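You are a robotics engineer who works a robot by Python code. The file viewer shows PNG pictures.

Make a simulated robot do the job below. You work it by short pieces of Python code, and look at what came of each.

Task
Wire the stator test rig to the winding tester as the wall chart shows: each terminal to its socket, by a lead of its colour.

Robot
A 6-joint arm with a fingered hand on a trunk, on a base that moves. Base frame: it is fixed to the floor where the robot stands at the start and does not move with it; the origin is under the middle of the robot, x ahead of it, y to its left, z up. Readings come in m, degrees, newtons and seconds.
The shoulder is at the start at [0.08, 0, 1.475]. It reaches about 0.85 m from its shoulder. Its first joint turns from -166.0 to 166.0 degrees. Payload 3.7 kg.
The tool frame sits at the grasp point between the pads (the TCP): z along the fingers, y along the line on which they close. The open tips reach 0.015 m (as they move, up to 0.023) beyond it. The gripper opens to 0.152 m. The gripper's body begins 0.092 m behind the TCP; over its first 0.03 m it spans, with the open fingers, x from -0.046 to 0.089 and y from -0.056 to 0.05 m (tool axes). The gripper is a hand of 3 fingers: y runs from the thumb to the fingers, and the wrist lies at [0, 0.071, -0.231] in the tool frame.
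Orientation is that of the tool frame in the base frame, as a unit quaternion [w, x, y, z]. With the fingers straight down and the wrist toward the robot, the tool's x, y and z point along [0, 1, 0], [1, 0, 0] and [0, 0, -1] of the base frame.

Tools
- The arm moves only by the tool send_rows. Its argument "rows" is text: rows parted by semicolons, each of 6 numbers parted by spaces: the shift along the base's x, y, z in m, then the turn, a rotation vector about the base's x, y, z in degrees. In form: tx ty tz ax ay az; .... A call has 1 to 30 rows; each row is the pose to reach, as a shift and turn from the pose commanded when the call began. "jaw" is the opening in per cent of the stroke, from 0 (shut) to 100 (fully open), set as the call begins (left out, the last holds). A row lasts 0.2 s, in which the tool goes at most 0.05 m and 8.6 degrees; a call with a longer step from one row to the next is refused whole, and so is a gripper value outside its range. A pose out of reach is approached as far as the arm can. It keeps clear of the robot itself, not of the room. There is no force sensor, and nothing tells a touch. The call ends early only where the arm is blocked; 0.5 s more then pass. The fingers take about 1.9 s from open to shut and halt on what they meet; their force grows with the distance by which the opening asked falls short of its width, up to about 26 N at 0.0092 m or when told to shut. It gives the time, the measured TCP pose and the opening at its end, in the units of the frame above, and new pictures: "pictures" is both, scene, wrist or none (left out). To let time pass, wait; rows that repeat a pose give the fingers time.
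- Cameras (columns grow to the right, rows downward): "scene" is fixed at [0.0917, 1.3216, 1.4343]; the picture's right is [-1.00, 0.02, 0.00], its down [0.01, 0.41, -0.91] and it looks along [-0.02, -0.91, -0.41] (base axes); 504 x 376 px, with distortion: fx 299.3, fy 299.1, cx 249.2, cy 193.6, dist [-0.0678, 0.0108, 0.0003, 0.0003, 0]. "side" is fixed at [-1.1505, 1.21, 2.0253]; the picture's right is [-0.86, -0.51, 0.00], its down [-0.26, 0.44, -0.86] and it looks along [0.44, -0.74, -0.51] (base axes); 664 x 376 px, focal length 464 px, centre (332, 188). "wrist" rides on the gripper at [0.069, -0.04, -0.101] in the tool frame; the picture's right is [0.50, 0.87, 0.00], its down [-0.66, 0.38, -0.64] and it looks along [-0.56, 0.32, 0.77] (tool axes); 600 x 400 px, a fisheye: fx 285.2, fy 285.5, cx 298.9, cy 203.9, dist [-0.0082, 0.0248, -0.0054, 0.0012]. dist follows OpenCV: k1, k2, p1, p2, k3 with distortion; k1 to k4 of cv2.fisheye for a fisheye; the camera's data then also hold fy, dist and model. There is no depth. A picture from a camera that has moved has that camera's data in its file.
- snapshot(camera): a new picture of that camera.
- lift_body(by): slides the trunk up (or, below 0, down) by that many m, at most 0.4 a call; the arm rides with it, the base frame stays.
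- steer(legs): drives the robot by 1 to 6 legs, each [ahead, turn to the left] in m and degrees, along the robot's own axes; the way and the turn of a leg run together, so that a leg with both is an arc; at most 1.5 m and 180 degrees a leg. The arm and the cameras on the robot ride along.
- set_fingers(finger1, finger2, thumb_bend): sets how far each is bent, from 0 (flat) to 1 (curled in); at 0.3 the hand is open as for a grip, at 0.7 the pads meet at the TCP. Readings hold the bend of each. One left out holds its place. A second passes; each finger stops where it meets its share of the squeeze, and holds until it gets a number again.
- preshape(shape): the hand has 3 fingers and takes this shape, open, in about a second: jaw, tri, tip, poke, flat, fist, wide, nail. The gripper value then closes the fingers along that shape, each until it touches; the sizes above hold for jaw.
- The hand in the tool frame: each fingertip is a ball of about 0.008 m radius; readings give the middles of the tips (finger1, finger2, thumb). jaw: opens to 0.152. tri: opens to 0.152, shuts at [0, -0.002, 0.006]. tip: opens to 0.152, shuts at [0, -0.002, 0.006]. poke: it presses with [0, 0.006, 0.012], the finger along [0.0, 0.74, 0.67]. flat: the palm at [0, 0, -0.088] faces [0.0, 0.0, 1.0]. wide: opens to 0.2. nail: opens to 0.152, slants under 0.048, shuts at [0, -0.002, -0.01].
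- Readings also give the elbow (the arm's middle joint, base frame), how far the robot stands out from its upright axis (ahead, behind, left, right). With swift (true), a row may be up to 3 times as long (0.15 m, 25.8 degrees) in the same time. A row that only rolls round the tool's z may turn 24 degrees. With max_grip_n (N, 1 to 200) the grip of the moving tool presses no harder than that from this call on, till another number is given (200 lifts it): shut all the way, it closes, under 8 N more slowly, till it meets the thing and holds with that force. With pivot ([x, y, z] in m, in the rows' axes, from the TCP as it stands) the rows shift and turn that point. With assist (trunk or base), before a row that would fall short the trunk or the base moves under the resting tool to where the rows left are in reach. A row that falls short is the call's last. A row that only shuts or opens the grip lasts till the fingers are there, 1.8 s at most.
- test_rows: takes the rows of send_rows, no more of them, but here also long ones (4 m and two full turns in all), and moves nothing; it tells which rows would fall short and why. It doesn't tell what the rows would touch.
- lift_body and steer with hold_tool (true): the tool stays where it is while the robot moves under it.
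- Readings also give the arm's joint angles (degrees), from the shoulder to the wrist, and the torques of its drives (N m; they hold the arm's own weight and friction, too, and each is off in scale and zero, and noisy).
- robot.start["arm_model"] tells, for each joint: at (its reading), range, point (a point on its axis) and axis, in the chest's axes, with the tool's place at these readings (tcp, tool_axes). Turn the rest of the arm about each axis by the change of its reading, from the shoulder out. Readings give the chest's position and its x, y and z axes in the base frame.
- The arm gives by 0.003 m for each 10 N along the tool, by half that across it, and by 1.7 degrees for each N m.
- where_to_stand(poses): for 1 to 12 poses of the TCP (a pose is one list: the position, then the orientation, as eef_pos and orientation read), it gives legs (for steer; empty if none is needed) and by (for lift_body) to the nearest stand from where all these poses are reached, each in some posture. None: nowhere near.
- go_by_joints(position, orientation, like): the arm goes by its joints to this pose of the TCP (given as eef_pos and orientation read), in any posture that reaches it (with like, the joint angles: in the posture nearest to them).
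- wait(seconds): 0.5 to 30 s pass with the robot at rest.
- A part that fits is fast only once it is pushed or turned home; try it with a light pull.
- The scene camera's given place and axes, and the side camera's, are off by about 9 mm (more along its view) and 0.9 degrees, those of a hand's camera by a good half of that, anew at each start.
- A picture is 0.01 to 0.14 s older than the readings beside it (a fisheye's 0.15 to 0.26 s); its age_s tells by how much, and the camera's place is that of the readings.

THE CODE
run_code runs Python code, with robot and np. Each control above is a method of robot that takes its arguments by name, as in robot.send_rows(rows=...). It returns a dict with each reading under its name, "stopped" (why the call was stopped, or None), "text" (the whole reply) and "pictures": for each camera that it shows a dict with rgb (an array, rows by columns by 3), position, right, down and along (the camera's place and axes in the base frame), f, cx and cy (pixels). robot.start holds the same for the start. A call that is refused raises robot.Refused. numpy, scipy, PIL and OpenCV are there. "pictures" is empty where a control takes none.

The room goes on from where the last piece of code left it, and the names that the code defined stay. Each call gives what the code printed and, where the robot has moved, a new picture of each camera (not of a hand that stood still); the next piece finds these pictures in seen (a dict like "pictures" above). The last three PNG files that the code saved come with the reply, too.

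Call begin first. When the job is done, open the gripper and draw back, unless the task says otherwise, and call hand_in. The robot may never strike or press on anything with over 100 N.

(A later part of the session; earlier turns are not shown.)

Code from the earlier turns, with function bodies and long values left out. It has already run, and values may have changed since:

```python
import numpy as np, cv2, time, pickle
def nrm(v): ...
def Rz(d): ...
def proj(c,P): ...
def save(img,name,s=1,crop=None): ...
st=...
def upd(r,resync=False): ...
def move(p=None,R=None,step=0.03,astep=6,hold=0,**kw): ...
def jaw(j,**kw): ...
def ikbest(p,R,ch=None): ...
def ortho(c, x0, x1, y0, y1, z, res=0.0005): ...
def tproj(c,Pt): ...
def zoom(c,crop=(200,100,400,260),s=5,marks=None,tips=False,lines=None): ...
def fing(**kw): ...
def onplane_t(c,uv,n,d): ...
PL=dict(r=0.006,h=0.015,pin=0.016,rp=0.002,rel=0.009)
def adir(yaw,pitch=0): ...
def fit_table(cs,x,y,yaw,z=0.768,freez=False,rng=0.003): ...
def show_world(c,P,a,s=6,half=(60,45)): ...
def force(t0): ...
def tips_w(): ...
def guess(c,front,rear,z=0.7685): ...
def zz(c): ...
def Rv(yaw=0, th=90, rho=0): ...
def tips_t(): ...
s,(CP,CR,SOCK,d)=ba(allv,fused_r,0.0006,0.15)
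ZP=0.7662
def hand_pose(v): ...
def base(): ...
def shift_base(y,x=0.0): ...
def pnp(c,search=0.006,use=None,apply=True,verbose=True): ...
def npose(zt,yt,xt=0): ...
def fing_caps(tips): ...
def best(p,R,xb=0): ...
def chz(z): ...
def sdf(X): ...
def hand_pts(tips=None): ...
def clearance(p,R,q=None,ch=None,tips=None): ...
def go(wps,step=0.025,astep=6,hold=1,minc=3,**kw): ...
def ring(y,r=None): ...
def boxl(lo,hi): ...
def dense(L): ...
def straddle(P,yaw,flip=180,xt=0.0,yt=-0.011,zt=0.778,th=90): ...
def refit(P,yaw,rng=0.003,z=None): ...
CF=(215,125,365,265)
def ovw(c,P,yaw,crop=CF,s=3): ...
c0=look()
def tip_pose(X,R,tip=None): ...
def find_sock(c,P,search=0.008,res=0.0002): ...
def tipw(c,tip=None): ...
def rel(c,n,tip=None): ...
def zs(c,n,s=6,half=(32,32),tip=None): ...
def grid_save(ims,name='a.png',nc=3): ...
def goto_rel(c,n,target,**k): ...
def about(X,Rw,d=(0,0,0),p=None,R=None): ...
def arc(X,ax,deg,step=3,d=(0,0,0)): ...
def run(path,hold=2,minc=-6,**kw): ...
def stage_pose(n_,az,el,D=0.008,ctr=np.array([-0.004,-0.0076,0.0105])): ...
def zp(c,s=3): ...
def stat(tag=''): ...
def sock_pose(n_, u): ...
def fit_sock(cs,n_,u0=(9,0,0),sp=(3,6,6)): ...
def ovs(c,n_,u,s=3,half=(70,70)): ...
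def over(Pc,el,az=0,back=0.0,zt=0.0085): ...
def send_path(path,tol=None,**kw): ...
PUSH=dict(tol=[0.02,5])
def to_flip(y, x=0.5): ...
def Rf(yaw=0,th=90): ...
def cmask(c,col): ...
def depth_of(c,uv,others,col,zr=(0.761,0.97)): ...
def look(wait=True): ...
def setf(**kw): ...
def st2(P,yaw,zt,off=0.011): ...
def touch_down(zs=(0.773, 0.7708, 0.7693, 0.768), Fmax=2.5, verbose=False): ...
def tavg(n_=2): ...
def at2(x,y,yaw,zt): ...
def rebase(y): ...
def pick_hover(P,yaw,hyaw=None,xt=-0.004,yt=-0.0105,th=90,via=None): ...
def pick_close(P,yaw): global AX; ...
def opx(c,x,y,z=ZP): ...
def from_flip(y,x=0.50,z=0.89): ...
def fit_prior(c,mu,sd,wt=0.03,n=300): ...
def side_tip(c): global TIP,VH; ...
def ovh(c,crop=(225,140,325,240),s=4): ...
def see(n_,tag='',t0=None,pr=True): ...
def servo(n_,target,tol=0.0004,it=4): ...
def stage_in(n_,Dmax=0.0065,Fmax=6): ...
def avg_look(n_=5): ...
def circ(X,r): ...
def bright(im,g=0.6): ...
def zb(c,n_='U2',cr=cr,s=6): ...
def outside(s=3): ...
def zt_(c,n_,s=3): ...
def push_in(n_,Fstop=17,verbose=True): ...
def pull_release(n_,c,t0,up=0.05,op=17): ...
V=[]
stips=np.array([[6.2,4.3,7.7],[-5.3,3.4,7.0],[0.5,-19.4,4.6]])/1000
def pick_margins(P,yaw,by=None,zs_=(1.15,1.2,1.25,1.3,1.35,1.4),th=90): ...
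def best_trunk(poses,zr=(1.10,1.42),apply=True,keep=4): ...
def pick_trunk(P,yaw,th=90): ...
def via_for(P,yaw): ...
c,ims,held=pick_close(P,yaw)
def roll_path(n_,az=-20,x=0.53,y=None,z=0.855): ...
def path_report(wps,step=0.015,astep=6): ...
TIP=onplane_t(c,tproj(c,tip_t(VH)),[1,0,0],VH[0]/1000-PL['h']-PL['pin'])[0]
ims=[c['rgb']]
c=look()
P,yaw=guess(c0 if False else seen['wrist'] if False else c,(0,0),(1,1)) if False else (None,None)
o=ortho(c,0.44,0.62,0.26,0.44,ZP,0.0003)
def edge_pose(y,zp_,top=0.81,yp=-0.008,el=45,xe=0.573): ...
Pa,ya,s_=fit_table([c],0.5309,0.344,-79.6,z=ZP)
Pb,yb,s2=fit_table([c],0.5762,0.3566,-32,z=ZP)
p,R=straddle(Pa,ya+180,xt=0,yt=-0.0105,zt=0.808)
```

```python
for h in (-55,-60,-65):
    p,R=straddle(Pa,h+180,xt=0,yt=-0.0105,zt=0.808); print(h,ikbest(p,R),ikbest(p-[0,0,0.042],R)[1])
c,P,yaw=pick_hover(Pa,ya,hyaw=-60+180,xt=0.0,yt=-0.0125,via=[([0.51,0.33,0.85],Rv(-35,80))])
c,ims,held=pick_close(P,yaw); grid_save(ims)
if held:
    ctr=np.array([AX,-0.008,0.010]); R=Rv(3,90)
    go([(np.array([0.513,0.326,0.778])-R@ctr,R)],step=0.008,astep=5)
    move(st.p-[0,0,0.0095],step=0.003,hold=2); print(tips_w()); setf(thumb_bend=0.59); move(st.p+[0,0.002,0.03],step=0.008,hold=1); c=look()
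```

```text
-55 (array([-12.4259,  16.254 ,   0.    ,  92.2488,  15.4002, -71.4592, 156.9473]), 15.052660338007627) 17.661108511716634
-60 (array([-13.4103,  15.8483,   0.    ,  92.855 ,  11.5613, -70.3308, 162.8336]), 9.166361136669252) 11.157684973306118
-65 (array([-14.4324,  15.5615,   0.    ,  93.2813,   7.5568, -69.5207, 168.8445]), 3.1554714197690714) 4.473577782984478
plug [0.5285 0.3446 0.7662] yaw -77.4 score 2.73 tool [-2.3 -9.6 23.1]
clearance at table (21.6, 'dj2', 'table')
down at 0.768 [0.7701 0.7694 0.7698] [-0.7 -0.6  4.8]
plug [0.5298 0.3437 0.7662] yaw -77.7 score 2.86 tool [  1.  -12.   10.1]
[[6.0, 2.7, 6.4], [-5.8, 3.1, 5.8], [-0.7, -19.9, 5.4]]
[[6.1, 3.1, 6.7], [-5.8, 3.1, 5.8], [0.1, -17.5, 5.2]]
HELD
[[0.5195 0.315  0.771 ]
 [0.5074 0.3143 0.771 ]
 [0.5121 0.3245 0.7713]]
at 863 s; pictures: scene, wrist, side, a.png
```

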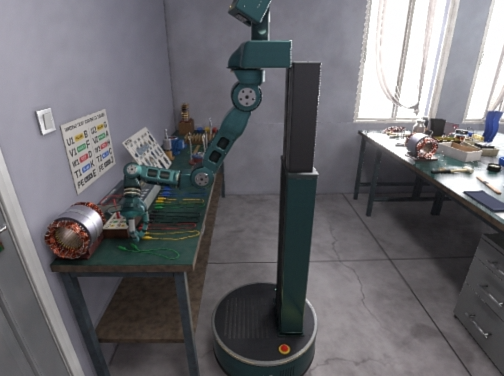

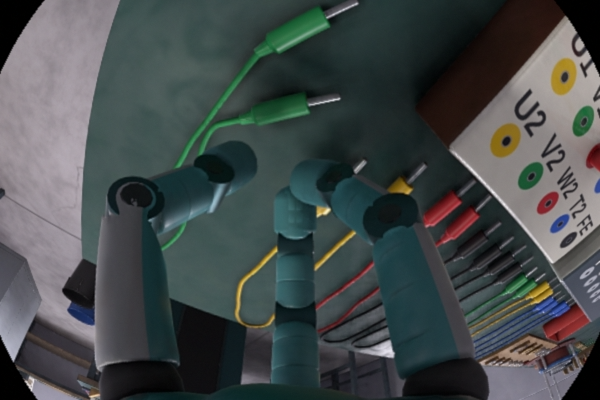

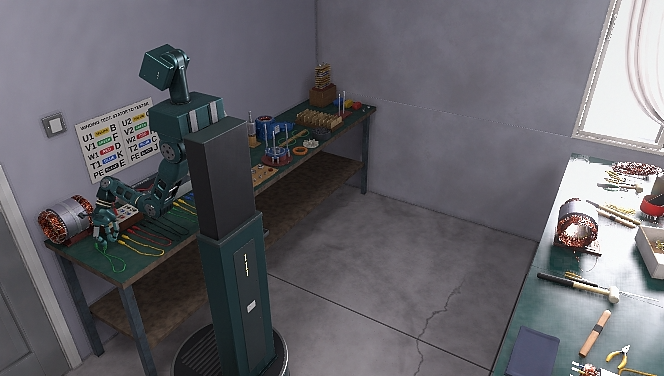

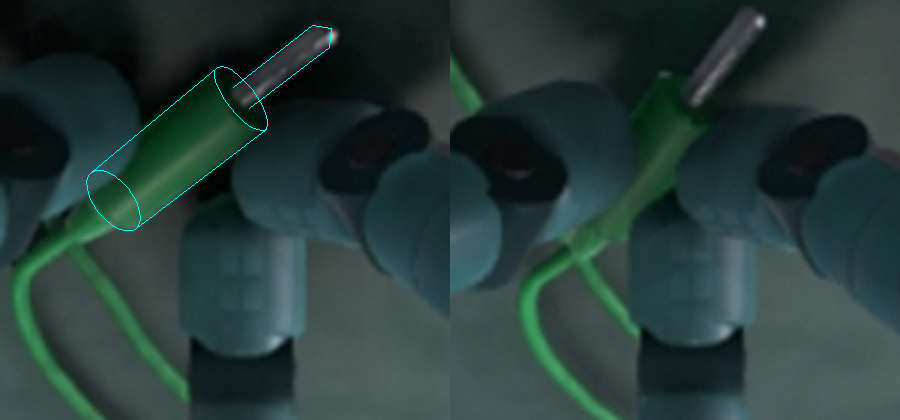

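```python
pnp(c); P,yaw=guess(c,(307,105),(252,115),ZP); P,yaw,s_=fit_table([c],P[0],P[1],yaw,z=ZP); print(P,yaw,s_)
save(show_world(c,P,adir(yaw),s=4,half=(80,70)),'a.png')
for h in (yaw,yaw+15,yaw+25):
    print(h); pick_margins(P,h,zs_=(1.28,1.30,1.32))
```

```text
pnp n=7 med 0.02 px max 0.1; true-cmd [2.4 0.3 0. ] [0.43 0.31 0.02]
[0.5341 0.3418 0.7662] -43.522069082368986 3.1838715070532144
-43.522069082368986
1.28 [(-11, [-21.0, 47.0, 44.0, -21.0, -126.0, -33.0], (45.8, 'kn1', 'stator')), (1, [-21.0, 51.0, 27.0, -18.0, -114.0, -28.0], (20.2, 'dj1', 'table'))]
1.3 [(-6, [-21.0, 48.0, 37.0, -19.0, -121.0, -31.0], (45.8, 'kn1', 'stator')), (-99, None, None)]
1.32 [(1, [-21.0, 51.0, 27.0, -18.0, -114.0, -28.0], (45.8, 'kn1', 'stator')), (-99, None, None)]
-28.522069082368986
1.28 [(-9, [-23.0, 44.0, 51.0, -29.0, -124.0, -50.0], (47.4, 'kn1', 'stator')), (0, [-23.0, 45.0, 39.0, -27.0, -115.0, -44.0], (20.2, 'dj1', 'table'))]
1.3 [(-5, [-23.0, 44.0, 46.0, -28.0, -120.0, -47.0], (47.4, 'kn1', 'stator')), (7, [-23.0, 48.0, 29.0, -25.0, -108.0, -40.0], (20.2, 'dj1', 'table'))]
1.32 [(0, [-23.0, 45.0, 39.0, -27.0, -115.0, -44.0], (47.4, 'kn1', 'stator')), (-99, None, None)]
-18.522069082368986
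1.28 [(-7, [-24.0, 41.0, 57.0, -34.0, -122.0, -60.0], (50.2, 'kn1', 'stator')), (1, [-24.0, 42.0, 46.0, -32.0, -114.0, -54.0], (20.2, 'dj1', 'table'))]
1.3 [(-3, [-24.0, 41.0, 52.0, -33.0, -118.0, -57.0], (50.2, 'kn1', 'stator')), (7, [-24.0, 43.0, 39.0, -30.0, -108.0, -51.0], (20.2, 'dj1', 'table'))]
1.32 [(1, [-24.0, 42.0, 46.0, -32.0, -114.0, -54.0], (50.2, 'kn1', 'stator')), (14, [-24.0, 47.0, 27.0, -29.0, -101.0, -47.0], (20.2, 'dj1', 'table'))]
at 863 s; pictures: a.png
```

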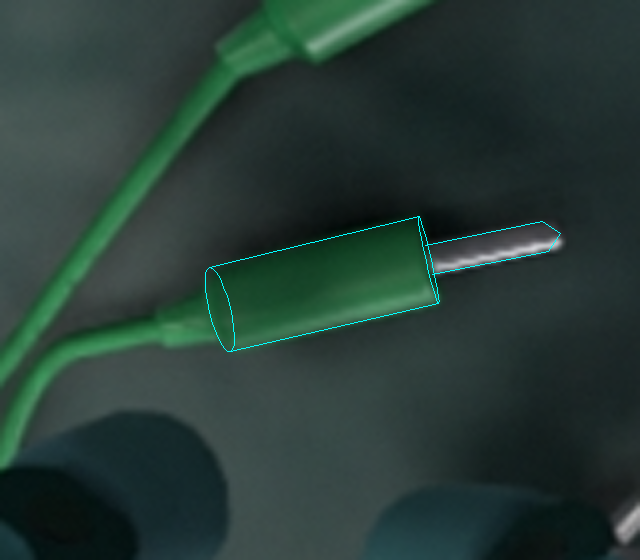

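```python
src='''
def pick_close(P,yaw,G=4,lift=0.004,Fmax=5):
    global AX
    touch_down(zs=(0.773,0.7708,0.7693,0.768,0.7668),Fmax=Fmax); c,P,yaw=refit(P,yaw,rng=0.0015); ims=[ovw(c,P,yaw)]
    AX=(c['fR'].T@(P-c['fp']))[0]
    jaw(0,max_grip_n=G); upd(robot.wait(seconds=1)); print(tips_t()); c=look(); ims.append(zoom(c,CF,3))
    dev=max(0,(c['fp']-c['cp'])[2])
    move(st.p+[0,0,dev+lift],step=0.002,hold=1); c=look(); print(tips_t())
    ims.append(zoom(c,CF,3)); held=c['tips'][2,1]<-0.0165
    print('HELD' if held else 'NOT HELD'); return c,ims,held
def track(c0,c1,box):
    x0,y0,x1,y1=box; g=lambda c:cv2.GaussianBlur(c['rgb'].astype(np.float32),(0,0),0.6)
    T=cv2.resize(g(c0)[y0:y1,x0:x1],None,fx=8,fy=8,interpolation=cv2.INTER_CUBIC); I=cv2.resize(g(c1)[y0-6:y1+6,x0-6:x1+6],None,fx=8,fy=8,interpolation=cv2.INTER_CUBIC)
    r=cv2.matchTemplate(I,T,cv2.TM_CCOEFF_NORMED); _,mx,_,l=cv2.minMaxLoc(r); return (l[0]/8-6,l[1]/8-6,round(mx,2))
'''
open('/workdir/runs/start0/h41.py','w').write(src); exec(src)
c,P,yaw=pick_hover(P,yaw,hyaw=yaw+180,xt=0.0)
c,ims,held=pick_close(P,yaw); c0=c
for k in range(3):
    upd(robot.wait(seconds=4)); c=look(); print(track(c0,c,(290,120,330,165)),tips_t())
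grid_save(ims+[zoom(c,CF,3)],nc=4)
```

```text
plug [0.5331 0.3422 0.7662] yaw -42.3 score 2.81 tool [-3.  -7.8 22.8]
clearance at table (15.1, 'cam', 'stator')
down at 0.7668 [0.7706 0.7687 0.7703] [-3.2 -0.8  8.2]
plug [0.5338 0.3415 0.7662] yaw -42.8 score 2.94 tool [  1.8 -11.1  10. ]
[[6.0, 3.9, 7.3], [-6.1, 2.6, 6.7], [0.3, -19.9, 5.8]]
[[6.0, 3.9, 7.3], [-6.1, 2.6, 6.7], [0.3, -19.9, 5.8]]
HELD
(0.0, 0.0, 1.0) [[6.0, 3.9, 7.3], [-6.1, 2.6, 6.7], [0.3, -19.9, 5.8]]
(0.0, 0.0, 1.0) [[6.0, 3.9, 7.3], [-6.1, 2.6, 6.7], [0.3, -19.9, 5.8]]
(0.0, 0.0, 1.0) [[6.0, 3.9, 7.3], [-6.1, 2.6, 6.7], [0.3, -19.9, 5.8]]
at 891 s; pictures: scene, wrist, side, a.png
```

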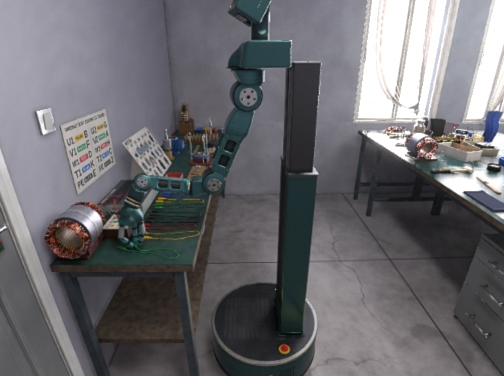

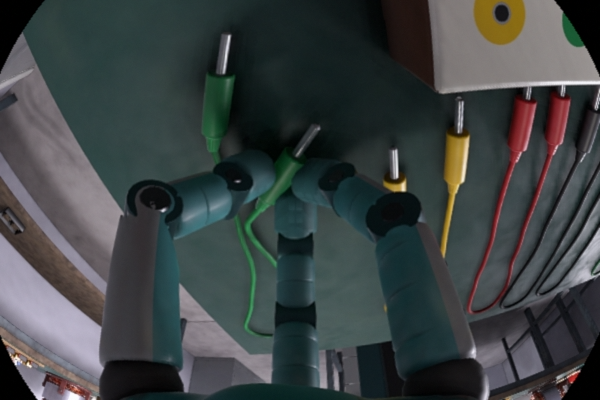

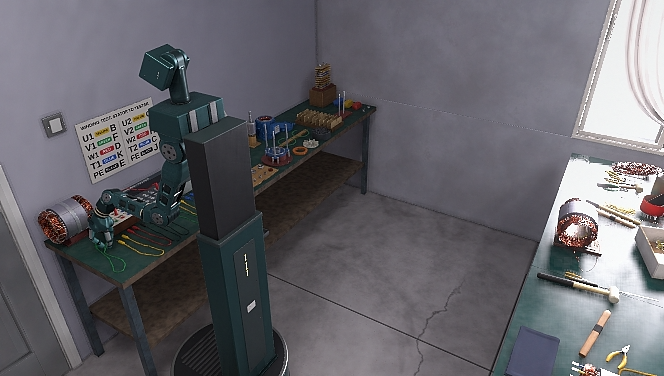

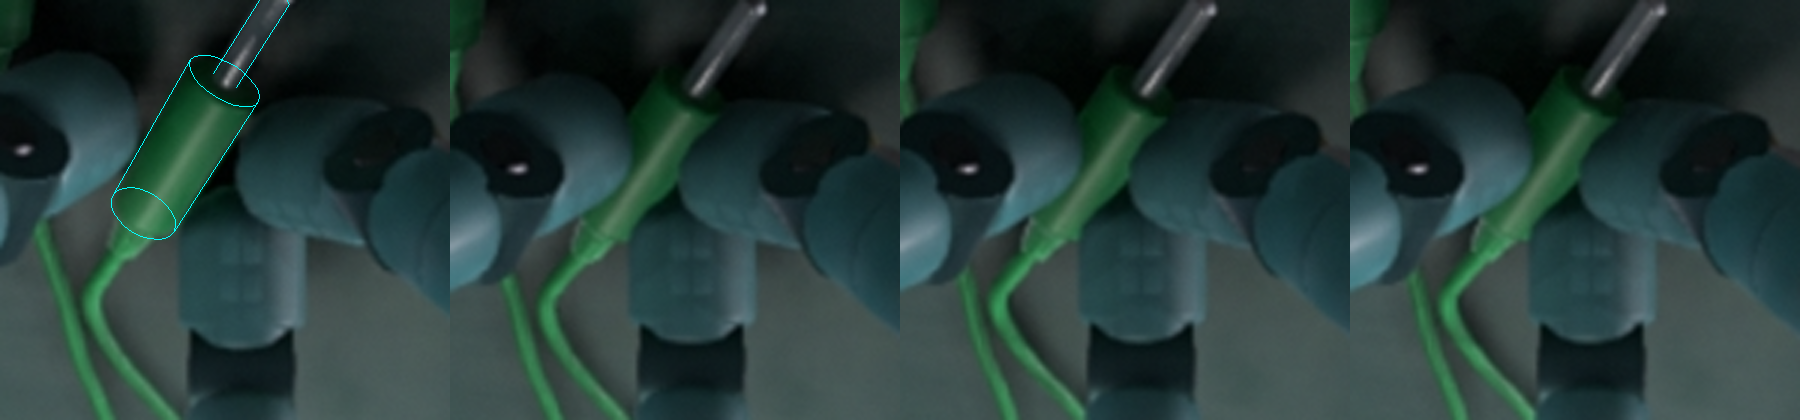

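```python
ctr=np.array([AX,-0.008,0.010]); R=Rv(3,90)
go([(np.array([0.513,0.326,0.772])-R@ctr,R)],step=0.006,astep=4); c=look(); print(track(c0,c,(290,120,330,165)),tips_t())
move(st.p-[0,0,0.005],step=0.003,hold=2); print(tips_w()); setf(thumb_bend=0.59); move(st.p+[0,0.002,0.03],step=0.008,hold=1); c=look()
P,yaw,s_=fit_table([c],0.514,0.326,3,z=ZP,rng=0.0045); print(P,yaw,s_); ims=[show_world(c,P,adir(yaw),s=3,half=(75,70))]
go([([0.51,0.31,0.87],Rv(0,50))],step=0.03,astep=7); to_flip(0.30); pick_trunk(P,yaw)
c,P,yaw=pick_hover(P,yaw,xt=-0.0035,via=via_for(P,yaw)); ims.append(ovw(c,P,yaw)); grid_save(ims)
```

```text
(-0.5, 0.625, 0.88) [[6.0, 3.9, 7.3], [-6.1, 2.6, 6.7], [0.3, -19.9, 5.8]]
[[0.5185 0.3147 0.77  ]
 [0.5063 0.3154 0.7706]
 [0.5116 0.3382 0.7716]]
[0.5112 0.3293 0.7662] -7.71151073131048 3.4336962979500183
trunk 1.37 margin 10 (now 1.31: -1)
plug [0.5142 0.3297 0.7662] yaw -6.9 score 3.26 tool [-5.5 -9.5 23.2]
clearance at table (21.2, 'dj1', 'table')
at 913 s; pictures: scene, wrist, side, a.png
```

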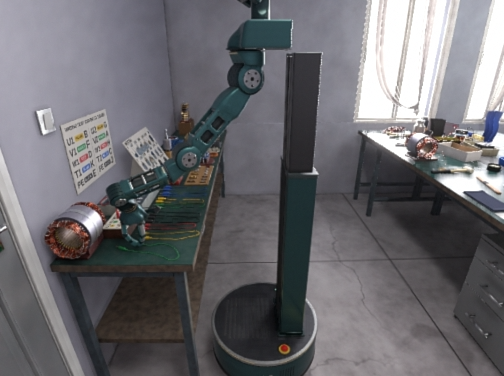

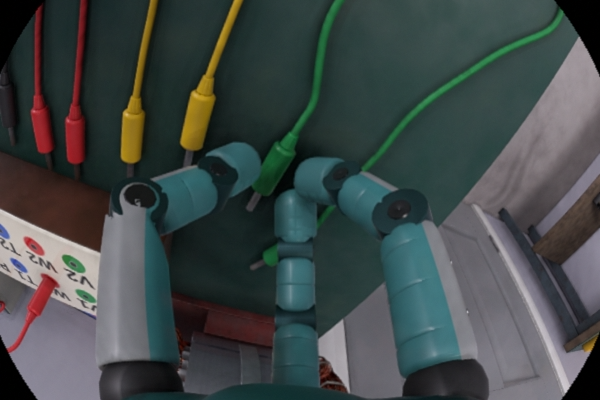

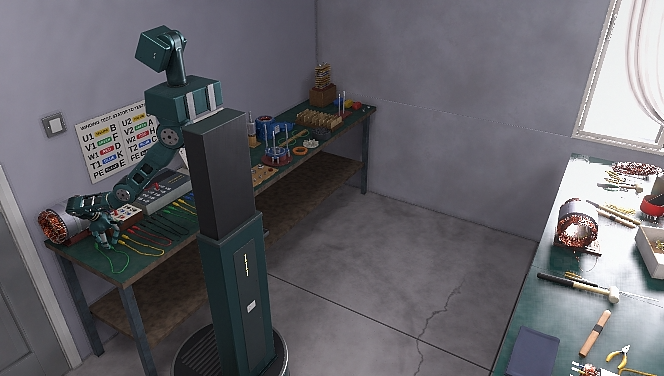

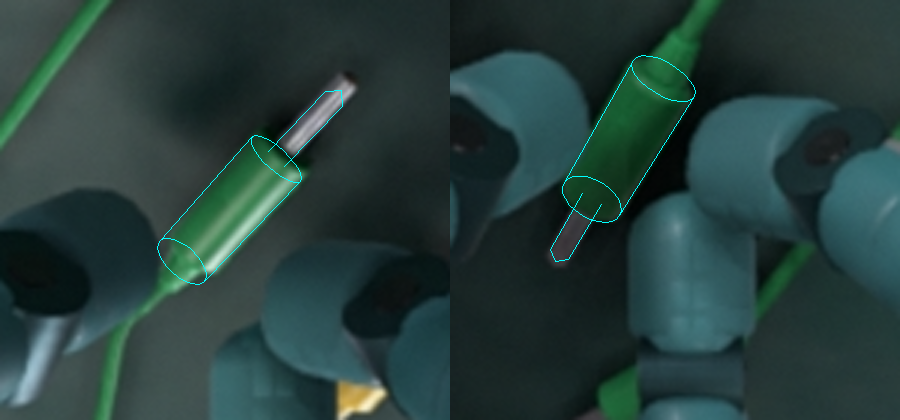

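```python
src='''
def edge_pose(y,zp_,top=None,yp=-0.008,el=42,xe=0.573):
    top=top or (0.81 if y>0.09 else 0.82)
    R=Rv(0,el)@Rz(-90); return np.array([xe,y,top])-R@np.array([-0.004,yp,zp_+0.006]),R
def edge_path(ye,x=0.525):
    p,R=edge_pose(ye,0.020); y=st.p[1]; yw=np.degrees(np.arctan2(-st.R[1,0],-st.R[0,0]))
    return [([min(st.p[0],x),y,0.805],Rf(yw*0.6,78)),([x,0.7*y+0.3*ye,0.835],Rf(0,52)),([x+0.005,0.4*y+0.6*ye,0.845],Rv(0,35)@Rz(-140)),(p+[-0.01,0,0.005],Rv(0,38)@Rz(-100)),(p,R)]
def edge_rel(c,top,xe=0.573):
    e=c['fR'].T@(np.array([xe,c['fp'][1],top])-c['fp']); return (e[1:]*1000).round(1)
'''
open('/workdir/runs/start0/h42.py','w').write(src); exec(src)
c,ims,held=pick_close(P,yaw,Fmax=3); side_tip(c); c0=c; ims=[ovh(c)]
if held:
    W_=edge_path(0.245); path_report(W_); go(W_,step=0.012,astep=5,minc=2)
    c=look(); pnp(c); print(track(c0,c,(270,150,305,200)),tips_t(),edge_rel(c,0.81)); side_tip(c); ims.append(ovh(c))
grid_save(ims); save(outside(),'b.png')
```

```text
down at 0.768 [0.7692 0.7692 0.7695] [-0.5  1.3  4.6]
plug [0.5133 0.329  0.7662] yaw -6.4 score 3.15 tool [ -2.9 -11.5   8.5]
[[6.0, 3.1, 6.8], [-6.0, 3.8, 7.1], [0.3, -20.1, 6.5]]
[[6.0, 3.1, 6.8], [-6.0, 3.8, 7.1], [0.3, -20.1, 6.5]]
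HELD
VH [ -2.8  -8.4  10.4 -91.1  -0.2] score 3.08 TIP [-35.1  -8.5  10. ] px [249.5 224.9]
margins [17, 17, 25, 29, 29, 32, 30, 29, 25] jump 9 (33.9, 'dj0', 'table')
pnp: too few ['U2']
(1.5, 6.0, 0.43) [[6.0, 3.1, 6.8], [-6.0, 3.8, 7.1], [0.3, -20.1, 6.5]] [-8.3 26.3]
VH [ -2.7  -8.5  11.  -88.8  -2.6] score 3.10 TIP [-35.1  -9.9  11.9] px [247.6 221.6]
at 929 s; pictures: scene, wrist, side, a.png, b.png
```

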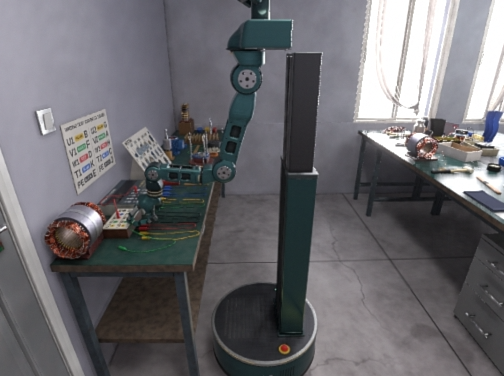

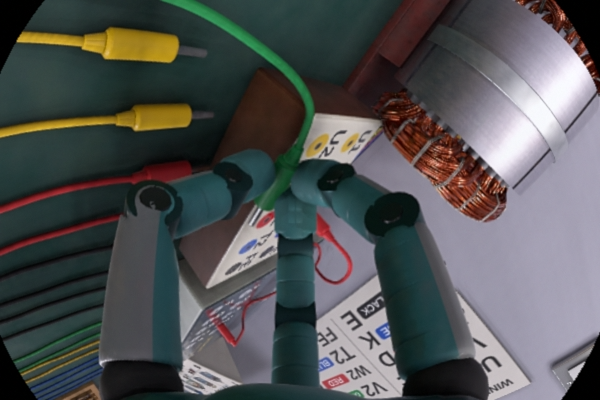

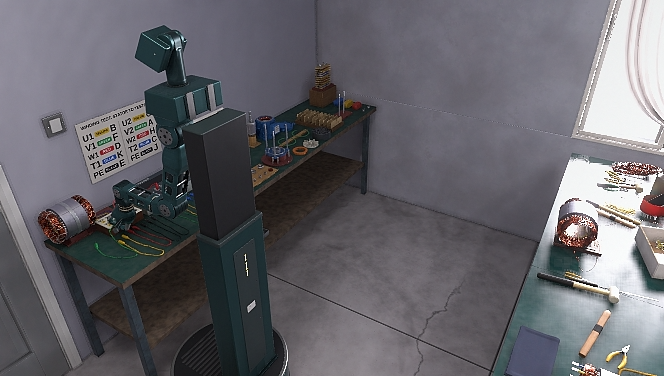

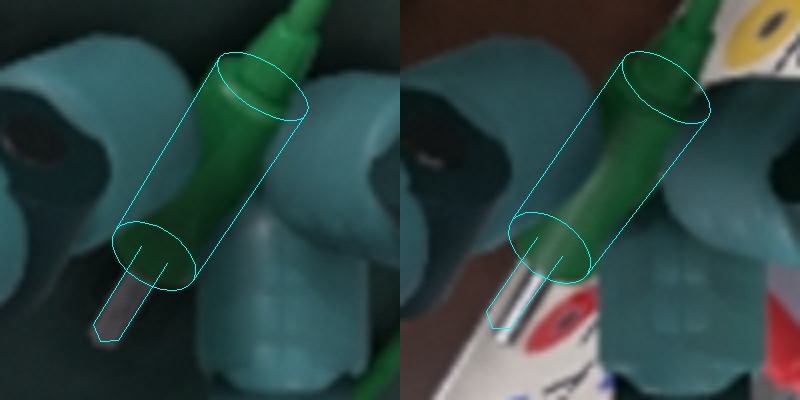

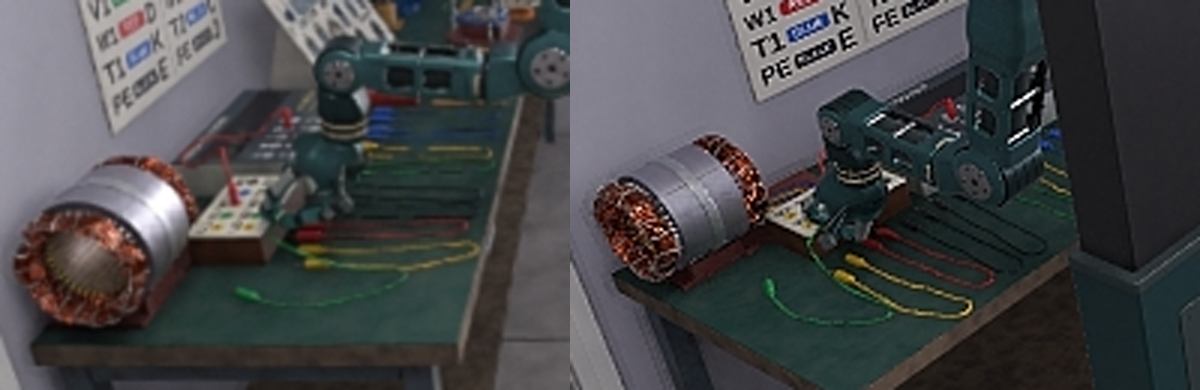

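```python
def edge_line(c,top,xe=0.573): 
    ys=np.linspace(0.101,0.279,30) if top<0.815 else np.linspace(-0.243,0.07,30)
    return np.c_[np.full(30,xe),ys,np.full(30,top)]
E=edge_line(c,0.81)
save(bright(zoom(c,(190,90,350,300),4,lines=[proj(c,E)]),0.8),'a.png'); print(c['fp']-c['cp'])
print(pnp(c,search=0.004,apply=False))
```

```text
[ 0.0002 -0.0001  0.0005]
pnp: too few ['U2']
None
at 929 s; pictures: a.png
```

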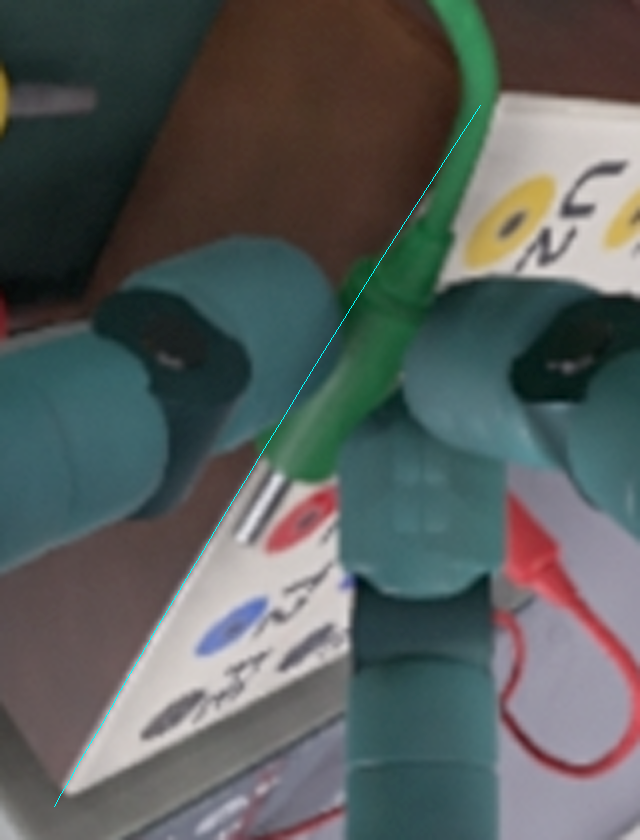

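```python
ims=[]
for cc_ in (V[1],V[2]):
    for (y0,y1,z) in ((0.09,0.29,0.81),(-0.12,0.08,0.82)):
        o=ortho(cc_,0.555,0.595,y0,y1,z,0.0002); 
        for x in (0.573,): cv2.line(o,(0,int((0.595-x)/0.0002)),(1000,int((0.595-x)/0.0002)),(0,255,255),1)
        ims.append(o[:200,:1000])
save(np.vstack(ims),'a.png')
```

```text
at 929 s; pictures: a.png
```

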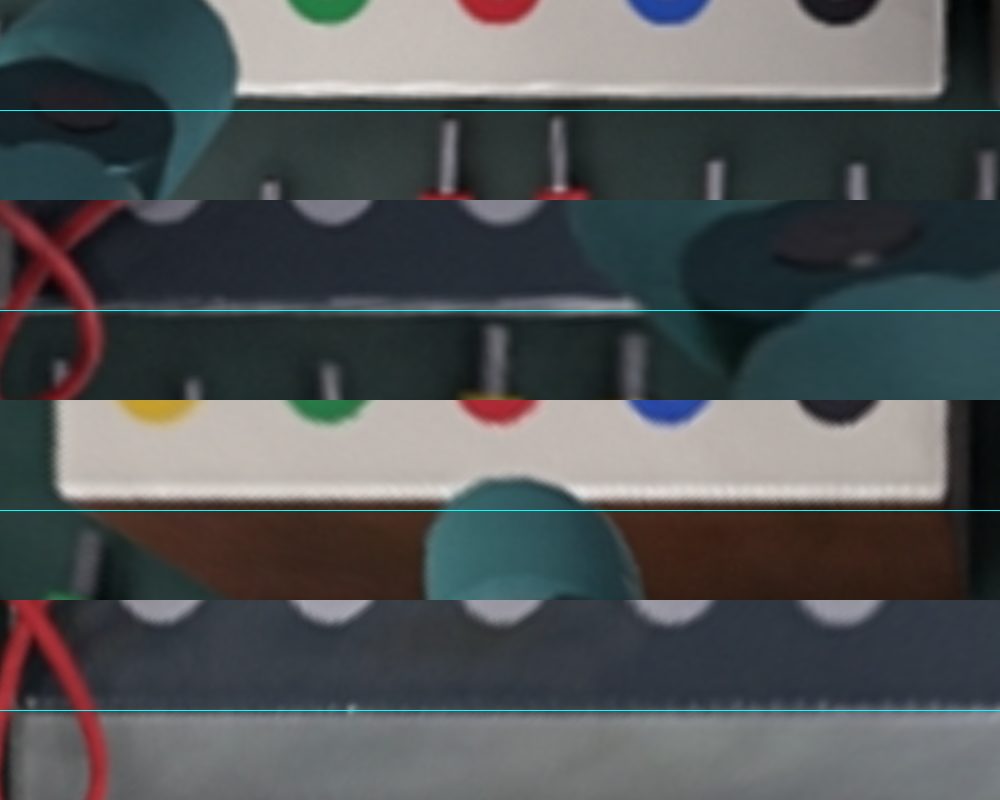

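```python
p,R=edge_pose(0.245,0.0135,xe=0.5755,yp=-0.0083); move(p,R,step=0.004,hold=1); t0=tavg(2)[0]
c=look(); ims=[ovh(c)]; c1=c
for zz_ in (0.011,0.009,0.007,0.005,0.003):
    p,R=edge_pose(0.245,zz_,xe=0.5755,yp=-0.0083); move(p,R,hold=2,**PUSH); c=look(); F=R.T@force(t0)
    print(zz_,'edge',edge_rel(c,0.81,0.5755),'Ft',F.round(1),tips_t()); ims.append(ovh(c))
    if F[2]<-9: break
grid_save(ims)
```

```text
0.011 edge [-8.4 17.3] Ft [ 0.5 -0.6 -0.4] [[6.0, 3.1, 6.8], [-6.0, 3.8, 7.1], [0.3, -20.1, 6.5]]
0.009 edge [-8.2 15.6] Ft [ 0.6 -1.1 -3. ] [[6.0, 3.1, 6.8], [-6.0, 3.8, 7.1], [0.3, -20.1, 6.5]]
0.007 edge [-7.9 16.3] Ft [-0.8 -0.5 -6.9] [[6.0, 3.1, 6.8], [-6.0, 3.8, 7.1], [0.3, -20.1, 6.5]]
0.005 edge [-8.1 15.4] Ft [-0.1 -1.2 -7.3] [[6.0, 3.1, 6.8], [-6.0, 3.8, 7.1], [0.3, -20.1, 6.5]]
0.003 edge [-8.1 14.2] Ft [  0.2  -2.3 -11.4] [[6.0, 3.1, 6.8], [-6.0, 3.8, 7.1], [0.3, -20.1, 6.5]]
at 938 s; pictures: scene, wrist, side, a.png
```

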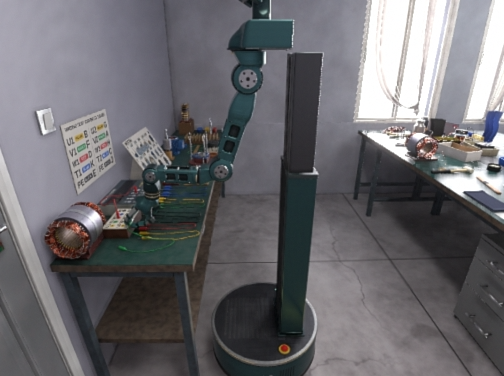

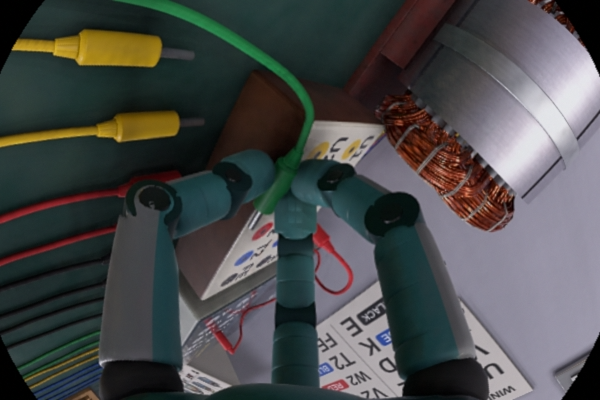

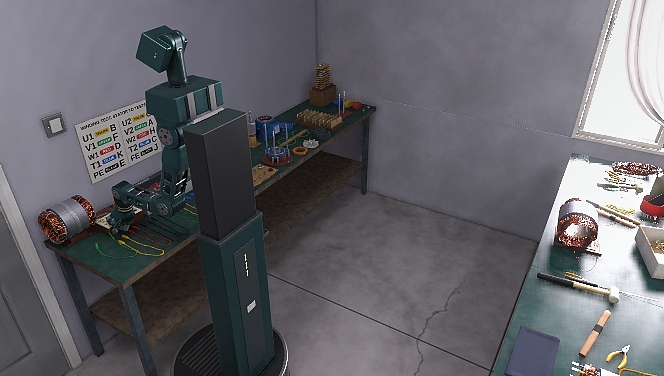

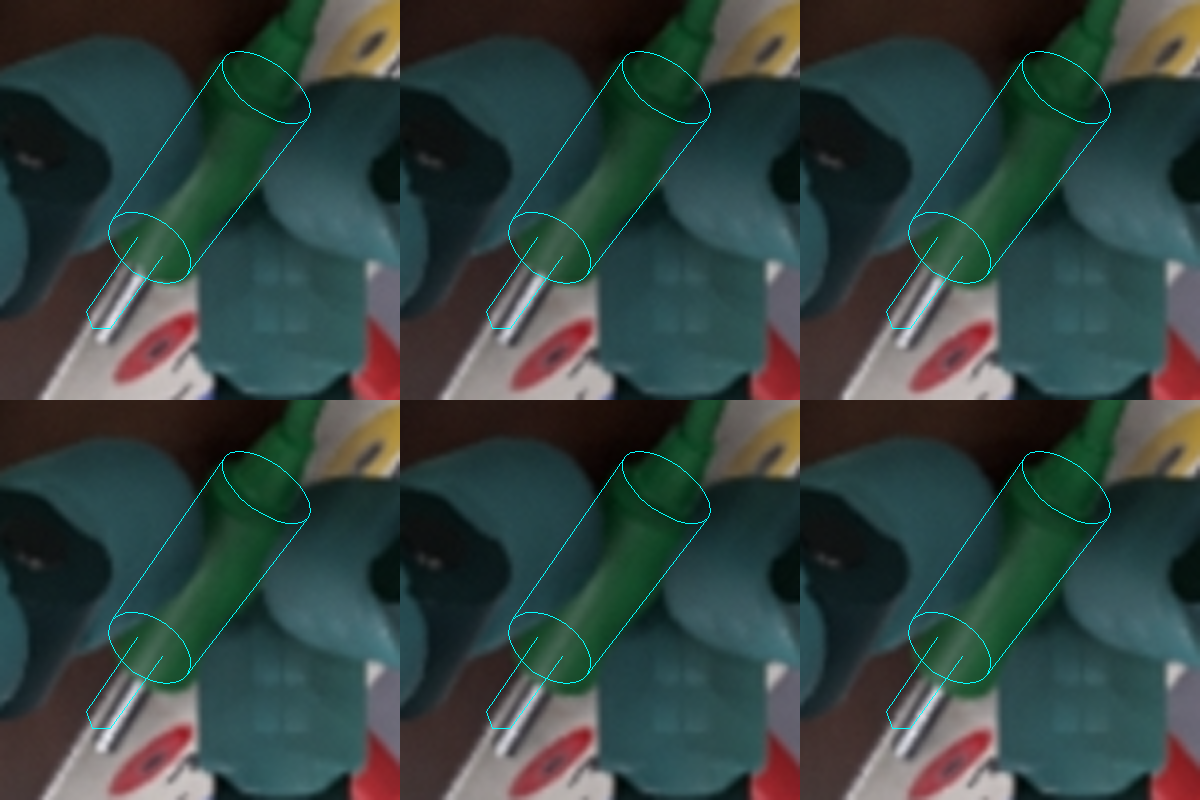

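```python
p,R=edge_pose(0.245,0.0055,xe=0.5755,yp=-0.0083); move(p,R,hold=1,**PUSH)
print(st.r['bend']); fing(thumb_bend=0.630); c=look(); print('edge',edge_rel(c,0.81,0.5755),'Ft',(R.T@force(t0)).round(1),tips_t()); ims=[ovh(c)]
jaw(0,max_grip_n=12); jaw(0); c=look(); print('edge',edge_rel(c,0.81,0.5755),'Ft',(R.T@force(t0)).round(1),tips_t()); ims.append(ovh(c))
move(st.p-R[:,2]*0.012,step=0.004,hold=1); c=look(); print(tips_t()); ims.append(ovh(c)); grid_save(ims)
```

```text
[0.7, 0.7, 0.63]
edge [-8.9 11.5] Ft [ 0.2 -1.2  1.7] [[6.0, 3.1, 6.8], [-6.0, 3.8, 7.1], [0.4, -21.8, 7.1]]
edge [-8.9 11.5] Ft [ 0.4 -0.6  0.2] [[5.1, 2.7, 7.5], [-6.4, 3.2, 7.1], [-0.4, -20.0, 6.4]]
[[5.1, 2.7, 7.5], [-6.4, 3.2, 7.1], [-0.4, -20.0, 6.4]]
at 942 s; pictures: scene, wrist, side, a.png
```

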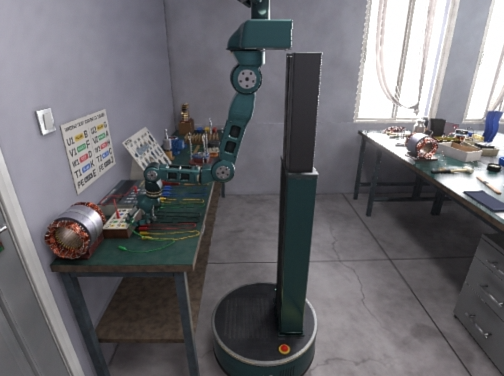

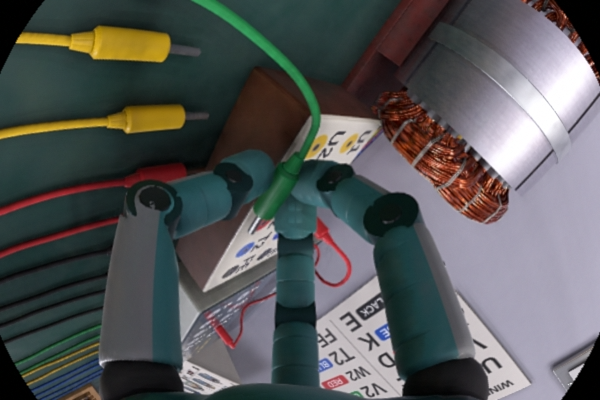

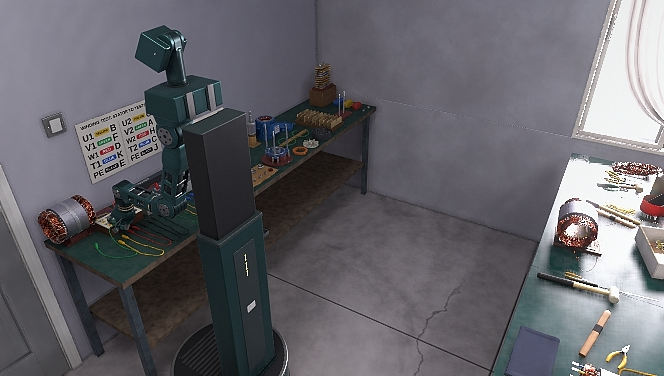

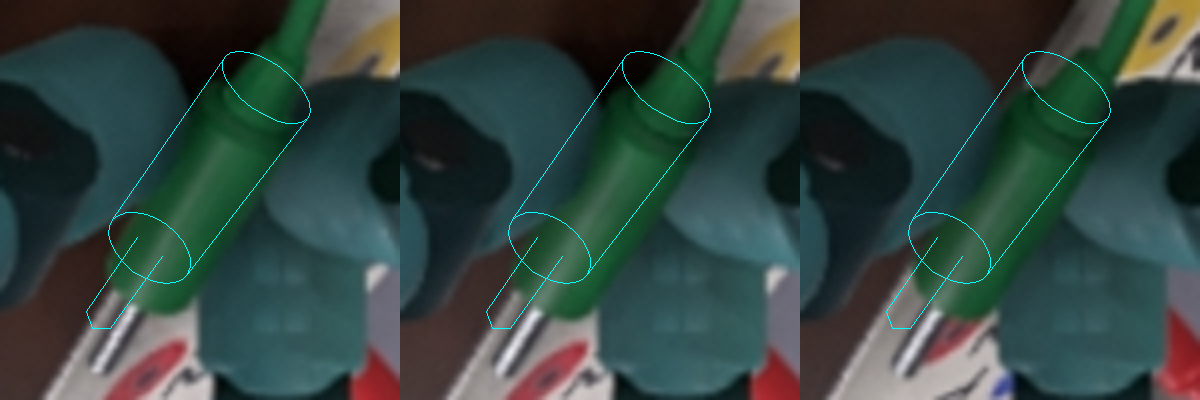

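```python
src='''
def side_tip(c,zp0=10,szp=1.3,ax=None):
    global TIP,VH
    ax=AX if ax is None else ax
    t=c['tips']*1000; ym=(t[2,1]+(t[0,1]+t[1,1])/2)/2
    VH,s_=fit_prior(c,[ax*1000,ym,zp0,-90,0],[0.7,0.6,szp,2,2])
    P,a=hand_pose(VH); TIP=P+a*(PL['h']+PL['pin'])
    print('VH',VH.round(1),'score %.2f'%s_,'TIP',(TIP*1000).round(1),'px',tproj(c,TIP)[0].round(1))
def roll2_path(n_,az=-20):
    Rs=Rv(az,2); y=st.p[1]; ys=SOCK[n_][1]; zs_=SOCK[n_][2]
    return [([0.55,y,st.p[2]+0.025],Rv(0,35)@Rz(-85)),([0.55,0.6*y+0.4*ys,zs_+0.055],Rv(0,18)@Rz(-45)),([0.56,0.3*y+0.7*ys,zs_+0.058],Rv(az*0.3,8)),(tip_pose(SOCK[n_]+[-0.014,-0.004,0.010],Rs),Rs)]
'''
open('/workdir/runs/start0/h43.py','w').write(src); exec(src)
side_tip(c,5,1.3); ims=[ovh(c,(225,145,325,245))]
n='V2'; W_=roll2_path(n); path_report(W_); go(W_,step=0.015,astep=6,minc=2)
c=avg_look(3); pnp(c); print(tips_t()); side_tip(c,5,1.3); ims.append(ovh(c,(225,145,325,245))); print(rel(c,n)); grid_save(ims)
```

```text
VH [ -2.5  -7.8   4.8 -90.6   2.4] score 2.62 TIP [-34.7  -6.4   4.5] px [252.1 232.9]
margins [28, 36, 47, 54, 60, 61, 48] jump 17 (21.3, 'mid1', 'box')
pnp n=4 med 0.07 px max 0.1; true-cmd [ 0.9 -0.2  0.8] [-0.26 -0.07 -0.05]
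[[5.1, 2.7, 7.5], [-6.4, 3.2, 7.1], [-0.4, -20.0, 6.4]]
VH [ -2.9  -7.8   5.  -90.1   0. ] score 2.53 TIP [-35.1  -7.8   4.9] px [249.5 231.8]
[-12.2  -3.2  10.4]
at 948 s; pictures: scene, wrist, side, a.png
```

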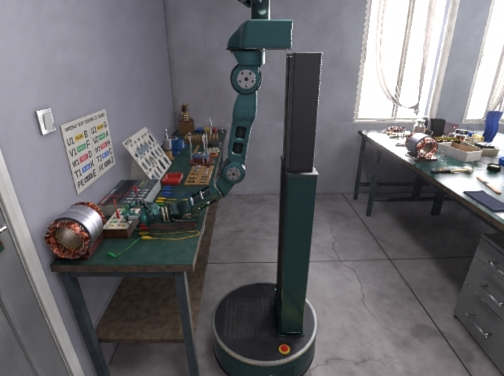

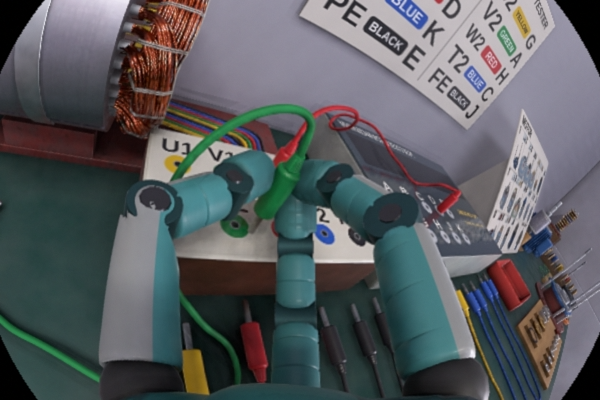

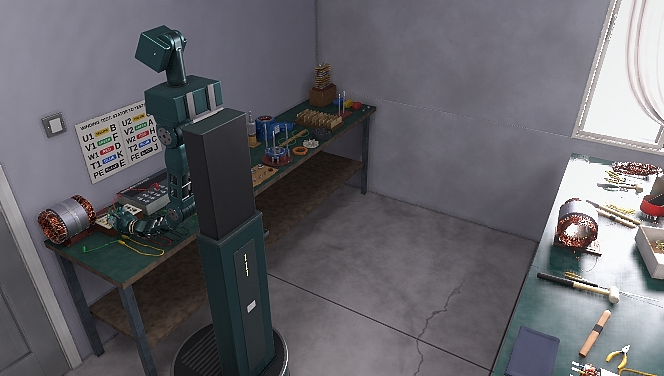

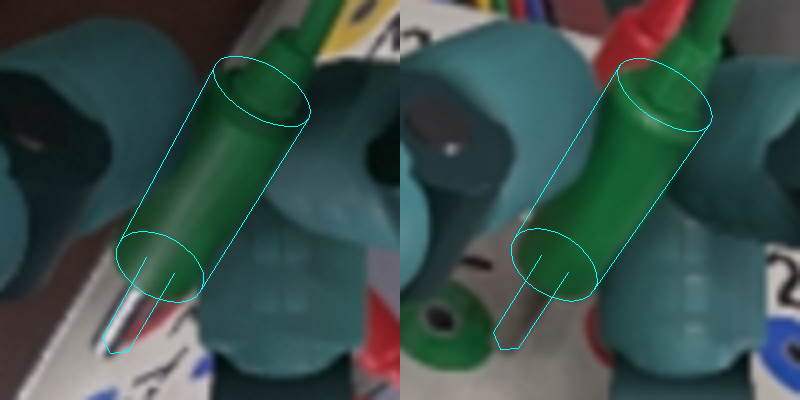

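```python
goto_rel(c,n,np.array([-0.010,-0.006,0.003])); t0=tavg(2)[0]; c,F=see(n,'0',t0); ims=[bright(zoom(c,(230,195,280,245),5))]; c0=c
for k in range(6):
    move(st.p+[0,0,-0.0012],hold=1,**PUSH); c,F=see(n,str(k),t0); ims.append(bright(zoom(c,(230,195,280,245),5))); print(track(c0,c,(256,185,285,215)))
    if F[2]>3: break
move(st.p+[0,0,0.005],hold=1,**PUSH); print(tips_t()); grid_save(ims,nc=4)
```

```text
0 [-10.1  -5.    3.7] dev [0.8 0.7 1.5] F [ 0.2 -0.4  0.1] 
0 [-10.   -5.2   2.6] dev [0.8 0.5 1.6] F [0.5 0.1 0. ] 
(0.25, -0.125, 0.99)
1 [-9.6 -5.4  0.8] dev [1.2 0.3 0.9] F [1.6 0.  0.5] 
(0.0, 0.0, 1.0)
2 [-9.8 -5.2  0.7] dev [1.  0.6 2.1] F [ 0.1 -0.   2.9] 
(0.0, 0.0, 0.99)
3 [-9.8 -4.9  0.8] dev [0.9 0.8 3.4] F [-0.6 -0.7  4.6] 
(0.25, -0.25, 1.0)
[[4.9, 3.3, 6.1], [-6.4, 3.2, 7.1], [-0.4, -20.0, 6.4]]
at 955 s; pictures: scene, wrist, side, a.png
```

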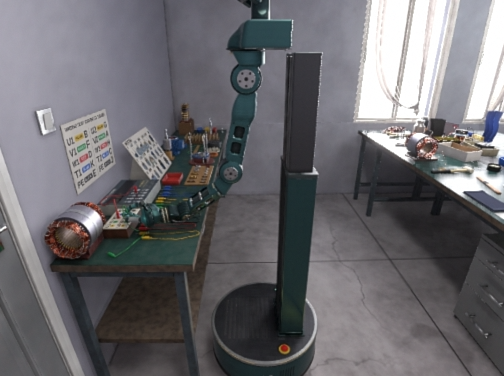

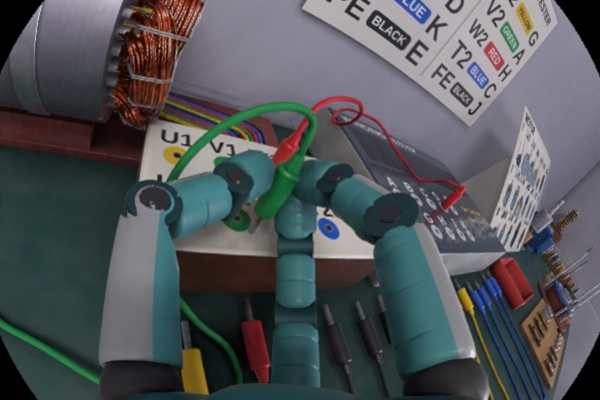

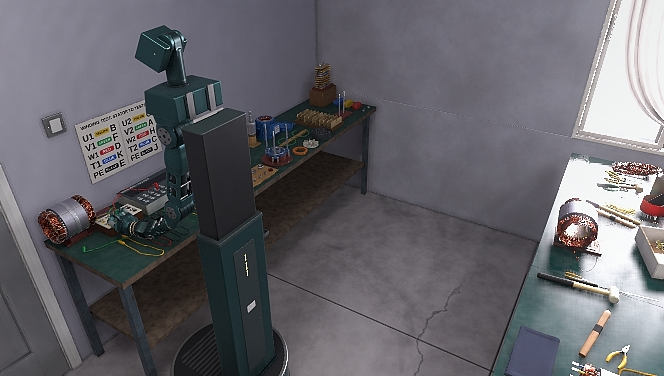

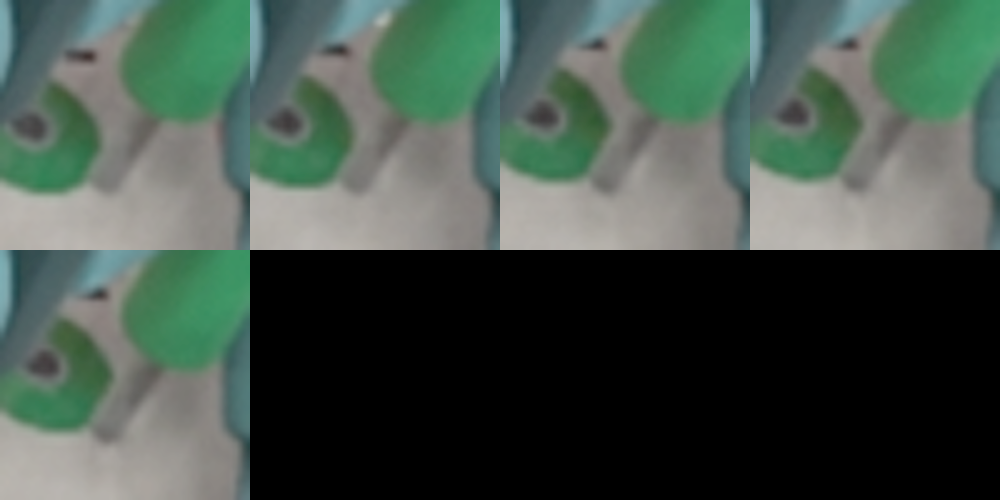

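```python
c,F=see(n); goto_rel(c,n,np.array([-0.010,0.002,0.0045])); c=avg_look(5); pnp(c); print(rel(c,n))
cr=(236,208,268,240)
T2=onplane_t(c,[[251,231.2]],[1,0,0],-0.036)[0]; print(T2*1000)
def pin_lines(T,a=np.array([-1,0,0.])):
    e=np.linspace(0,2*np.pi,20)[:,None]; s=nrm(np.cross(a,T-CP)); w=np.cross(s,a)
    return [tproj(c,T+0.002*(np.cos(e)*s+np.sin(e)*w))]+[tproj(c,np.array([T+sg*s*0.002,T-a*0.015+sg*s*0.002])) for sg in (1,-1)]
grid_save([bright(zoom(c,cr,14)),bright(zoom(c,cr,14,lines=pin_lines(TIP))),bright(zoom(c,cr,14,lines=pin_lines(T2)))])
```

```text
[-10.4  -5.    3.1] dev [0.4 0.7 0.7] F [0. 0. 0.] 
pnp n=6 med 0.09 px max 0.2; true-cmd [ 0.6 -0.   0.8] [-0.24 -0.08 -0.07]
[-9.9  1.3  4.6]
[-36.      -6.7555   6.6785]
at 957 s; pictures: scene, wrist, side, a.png
```

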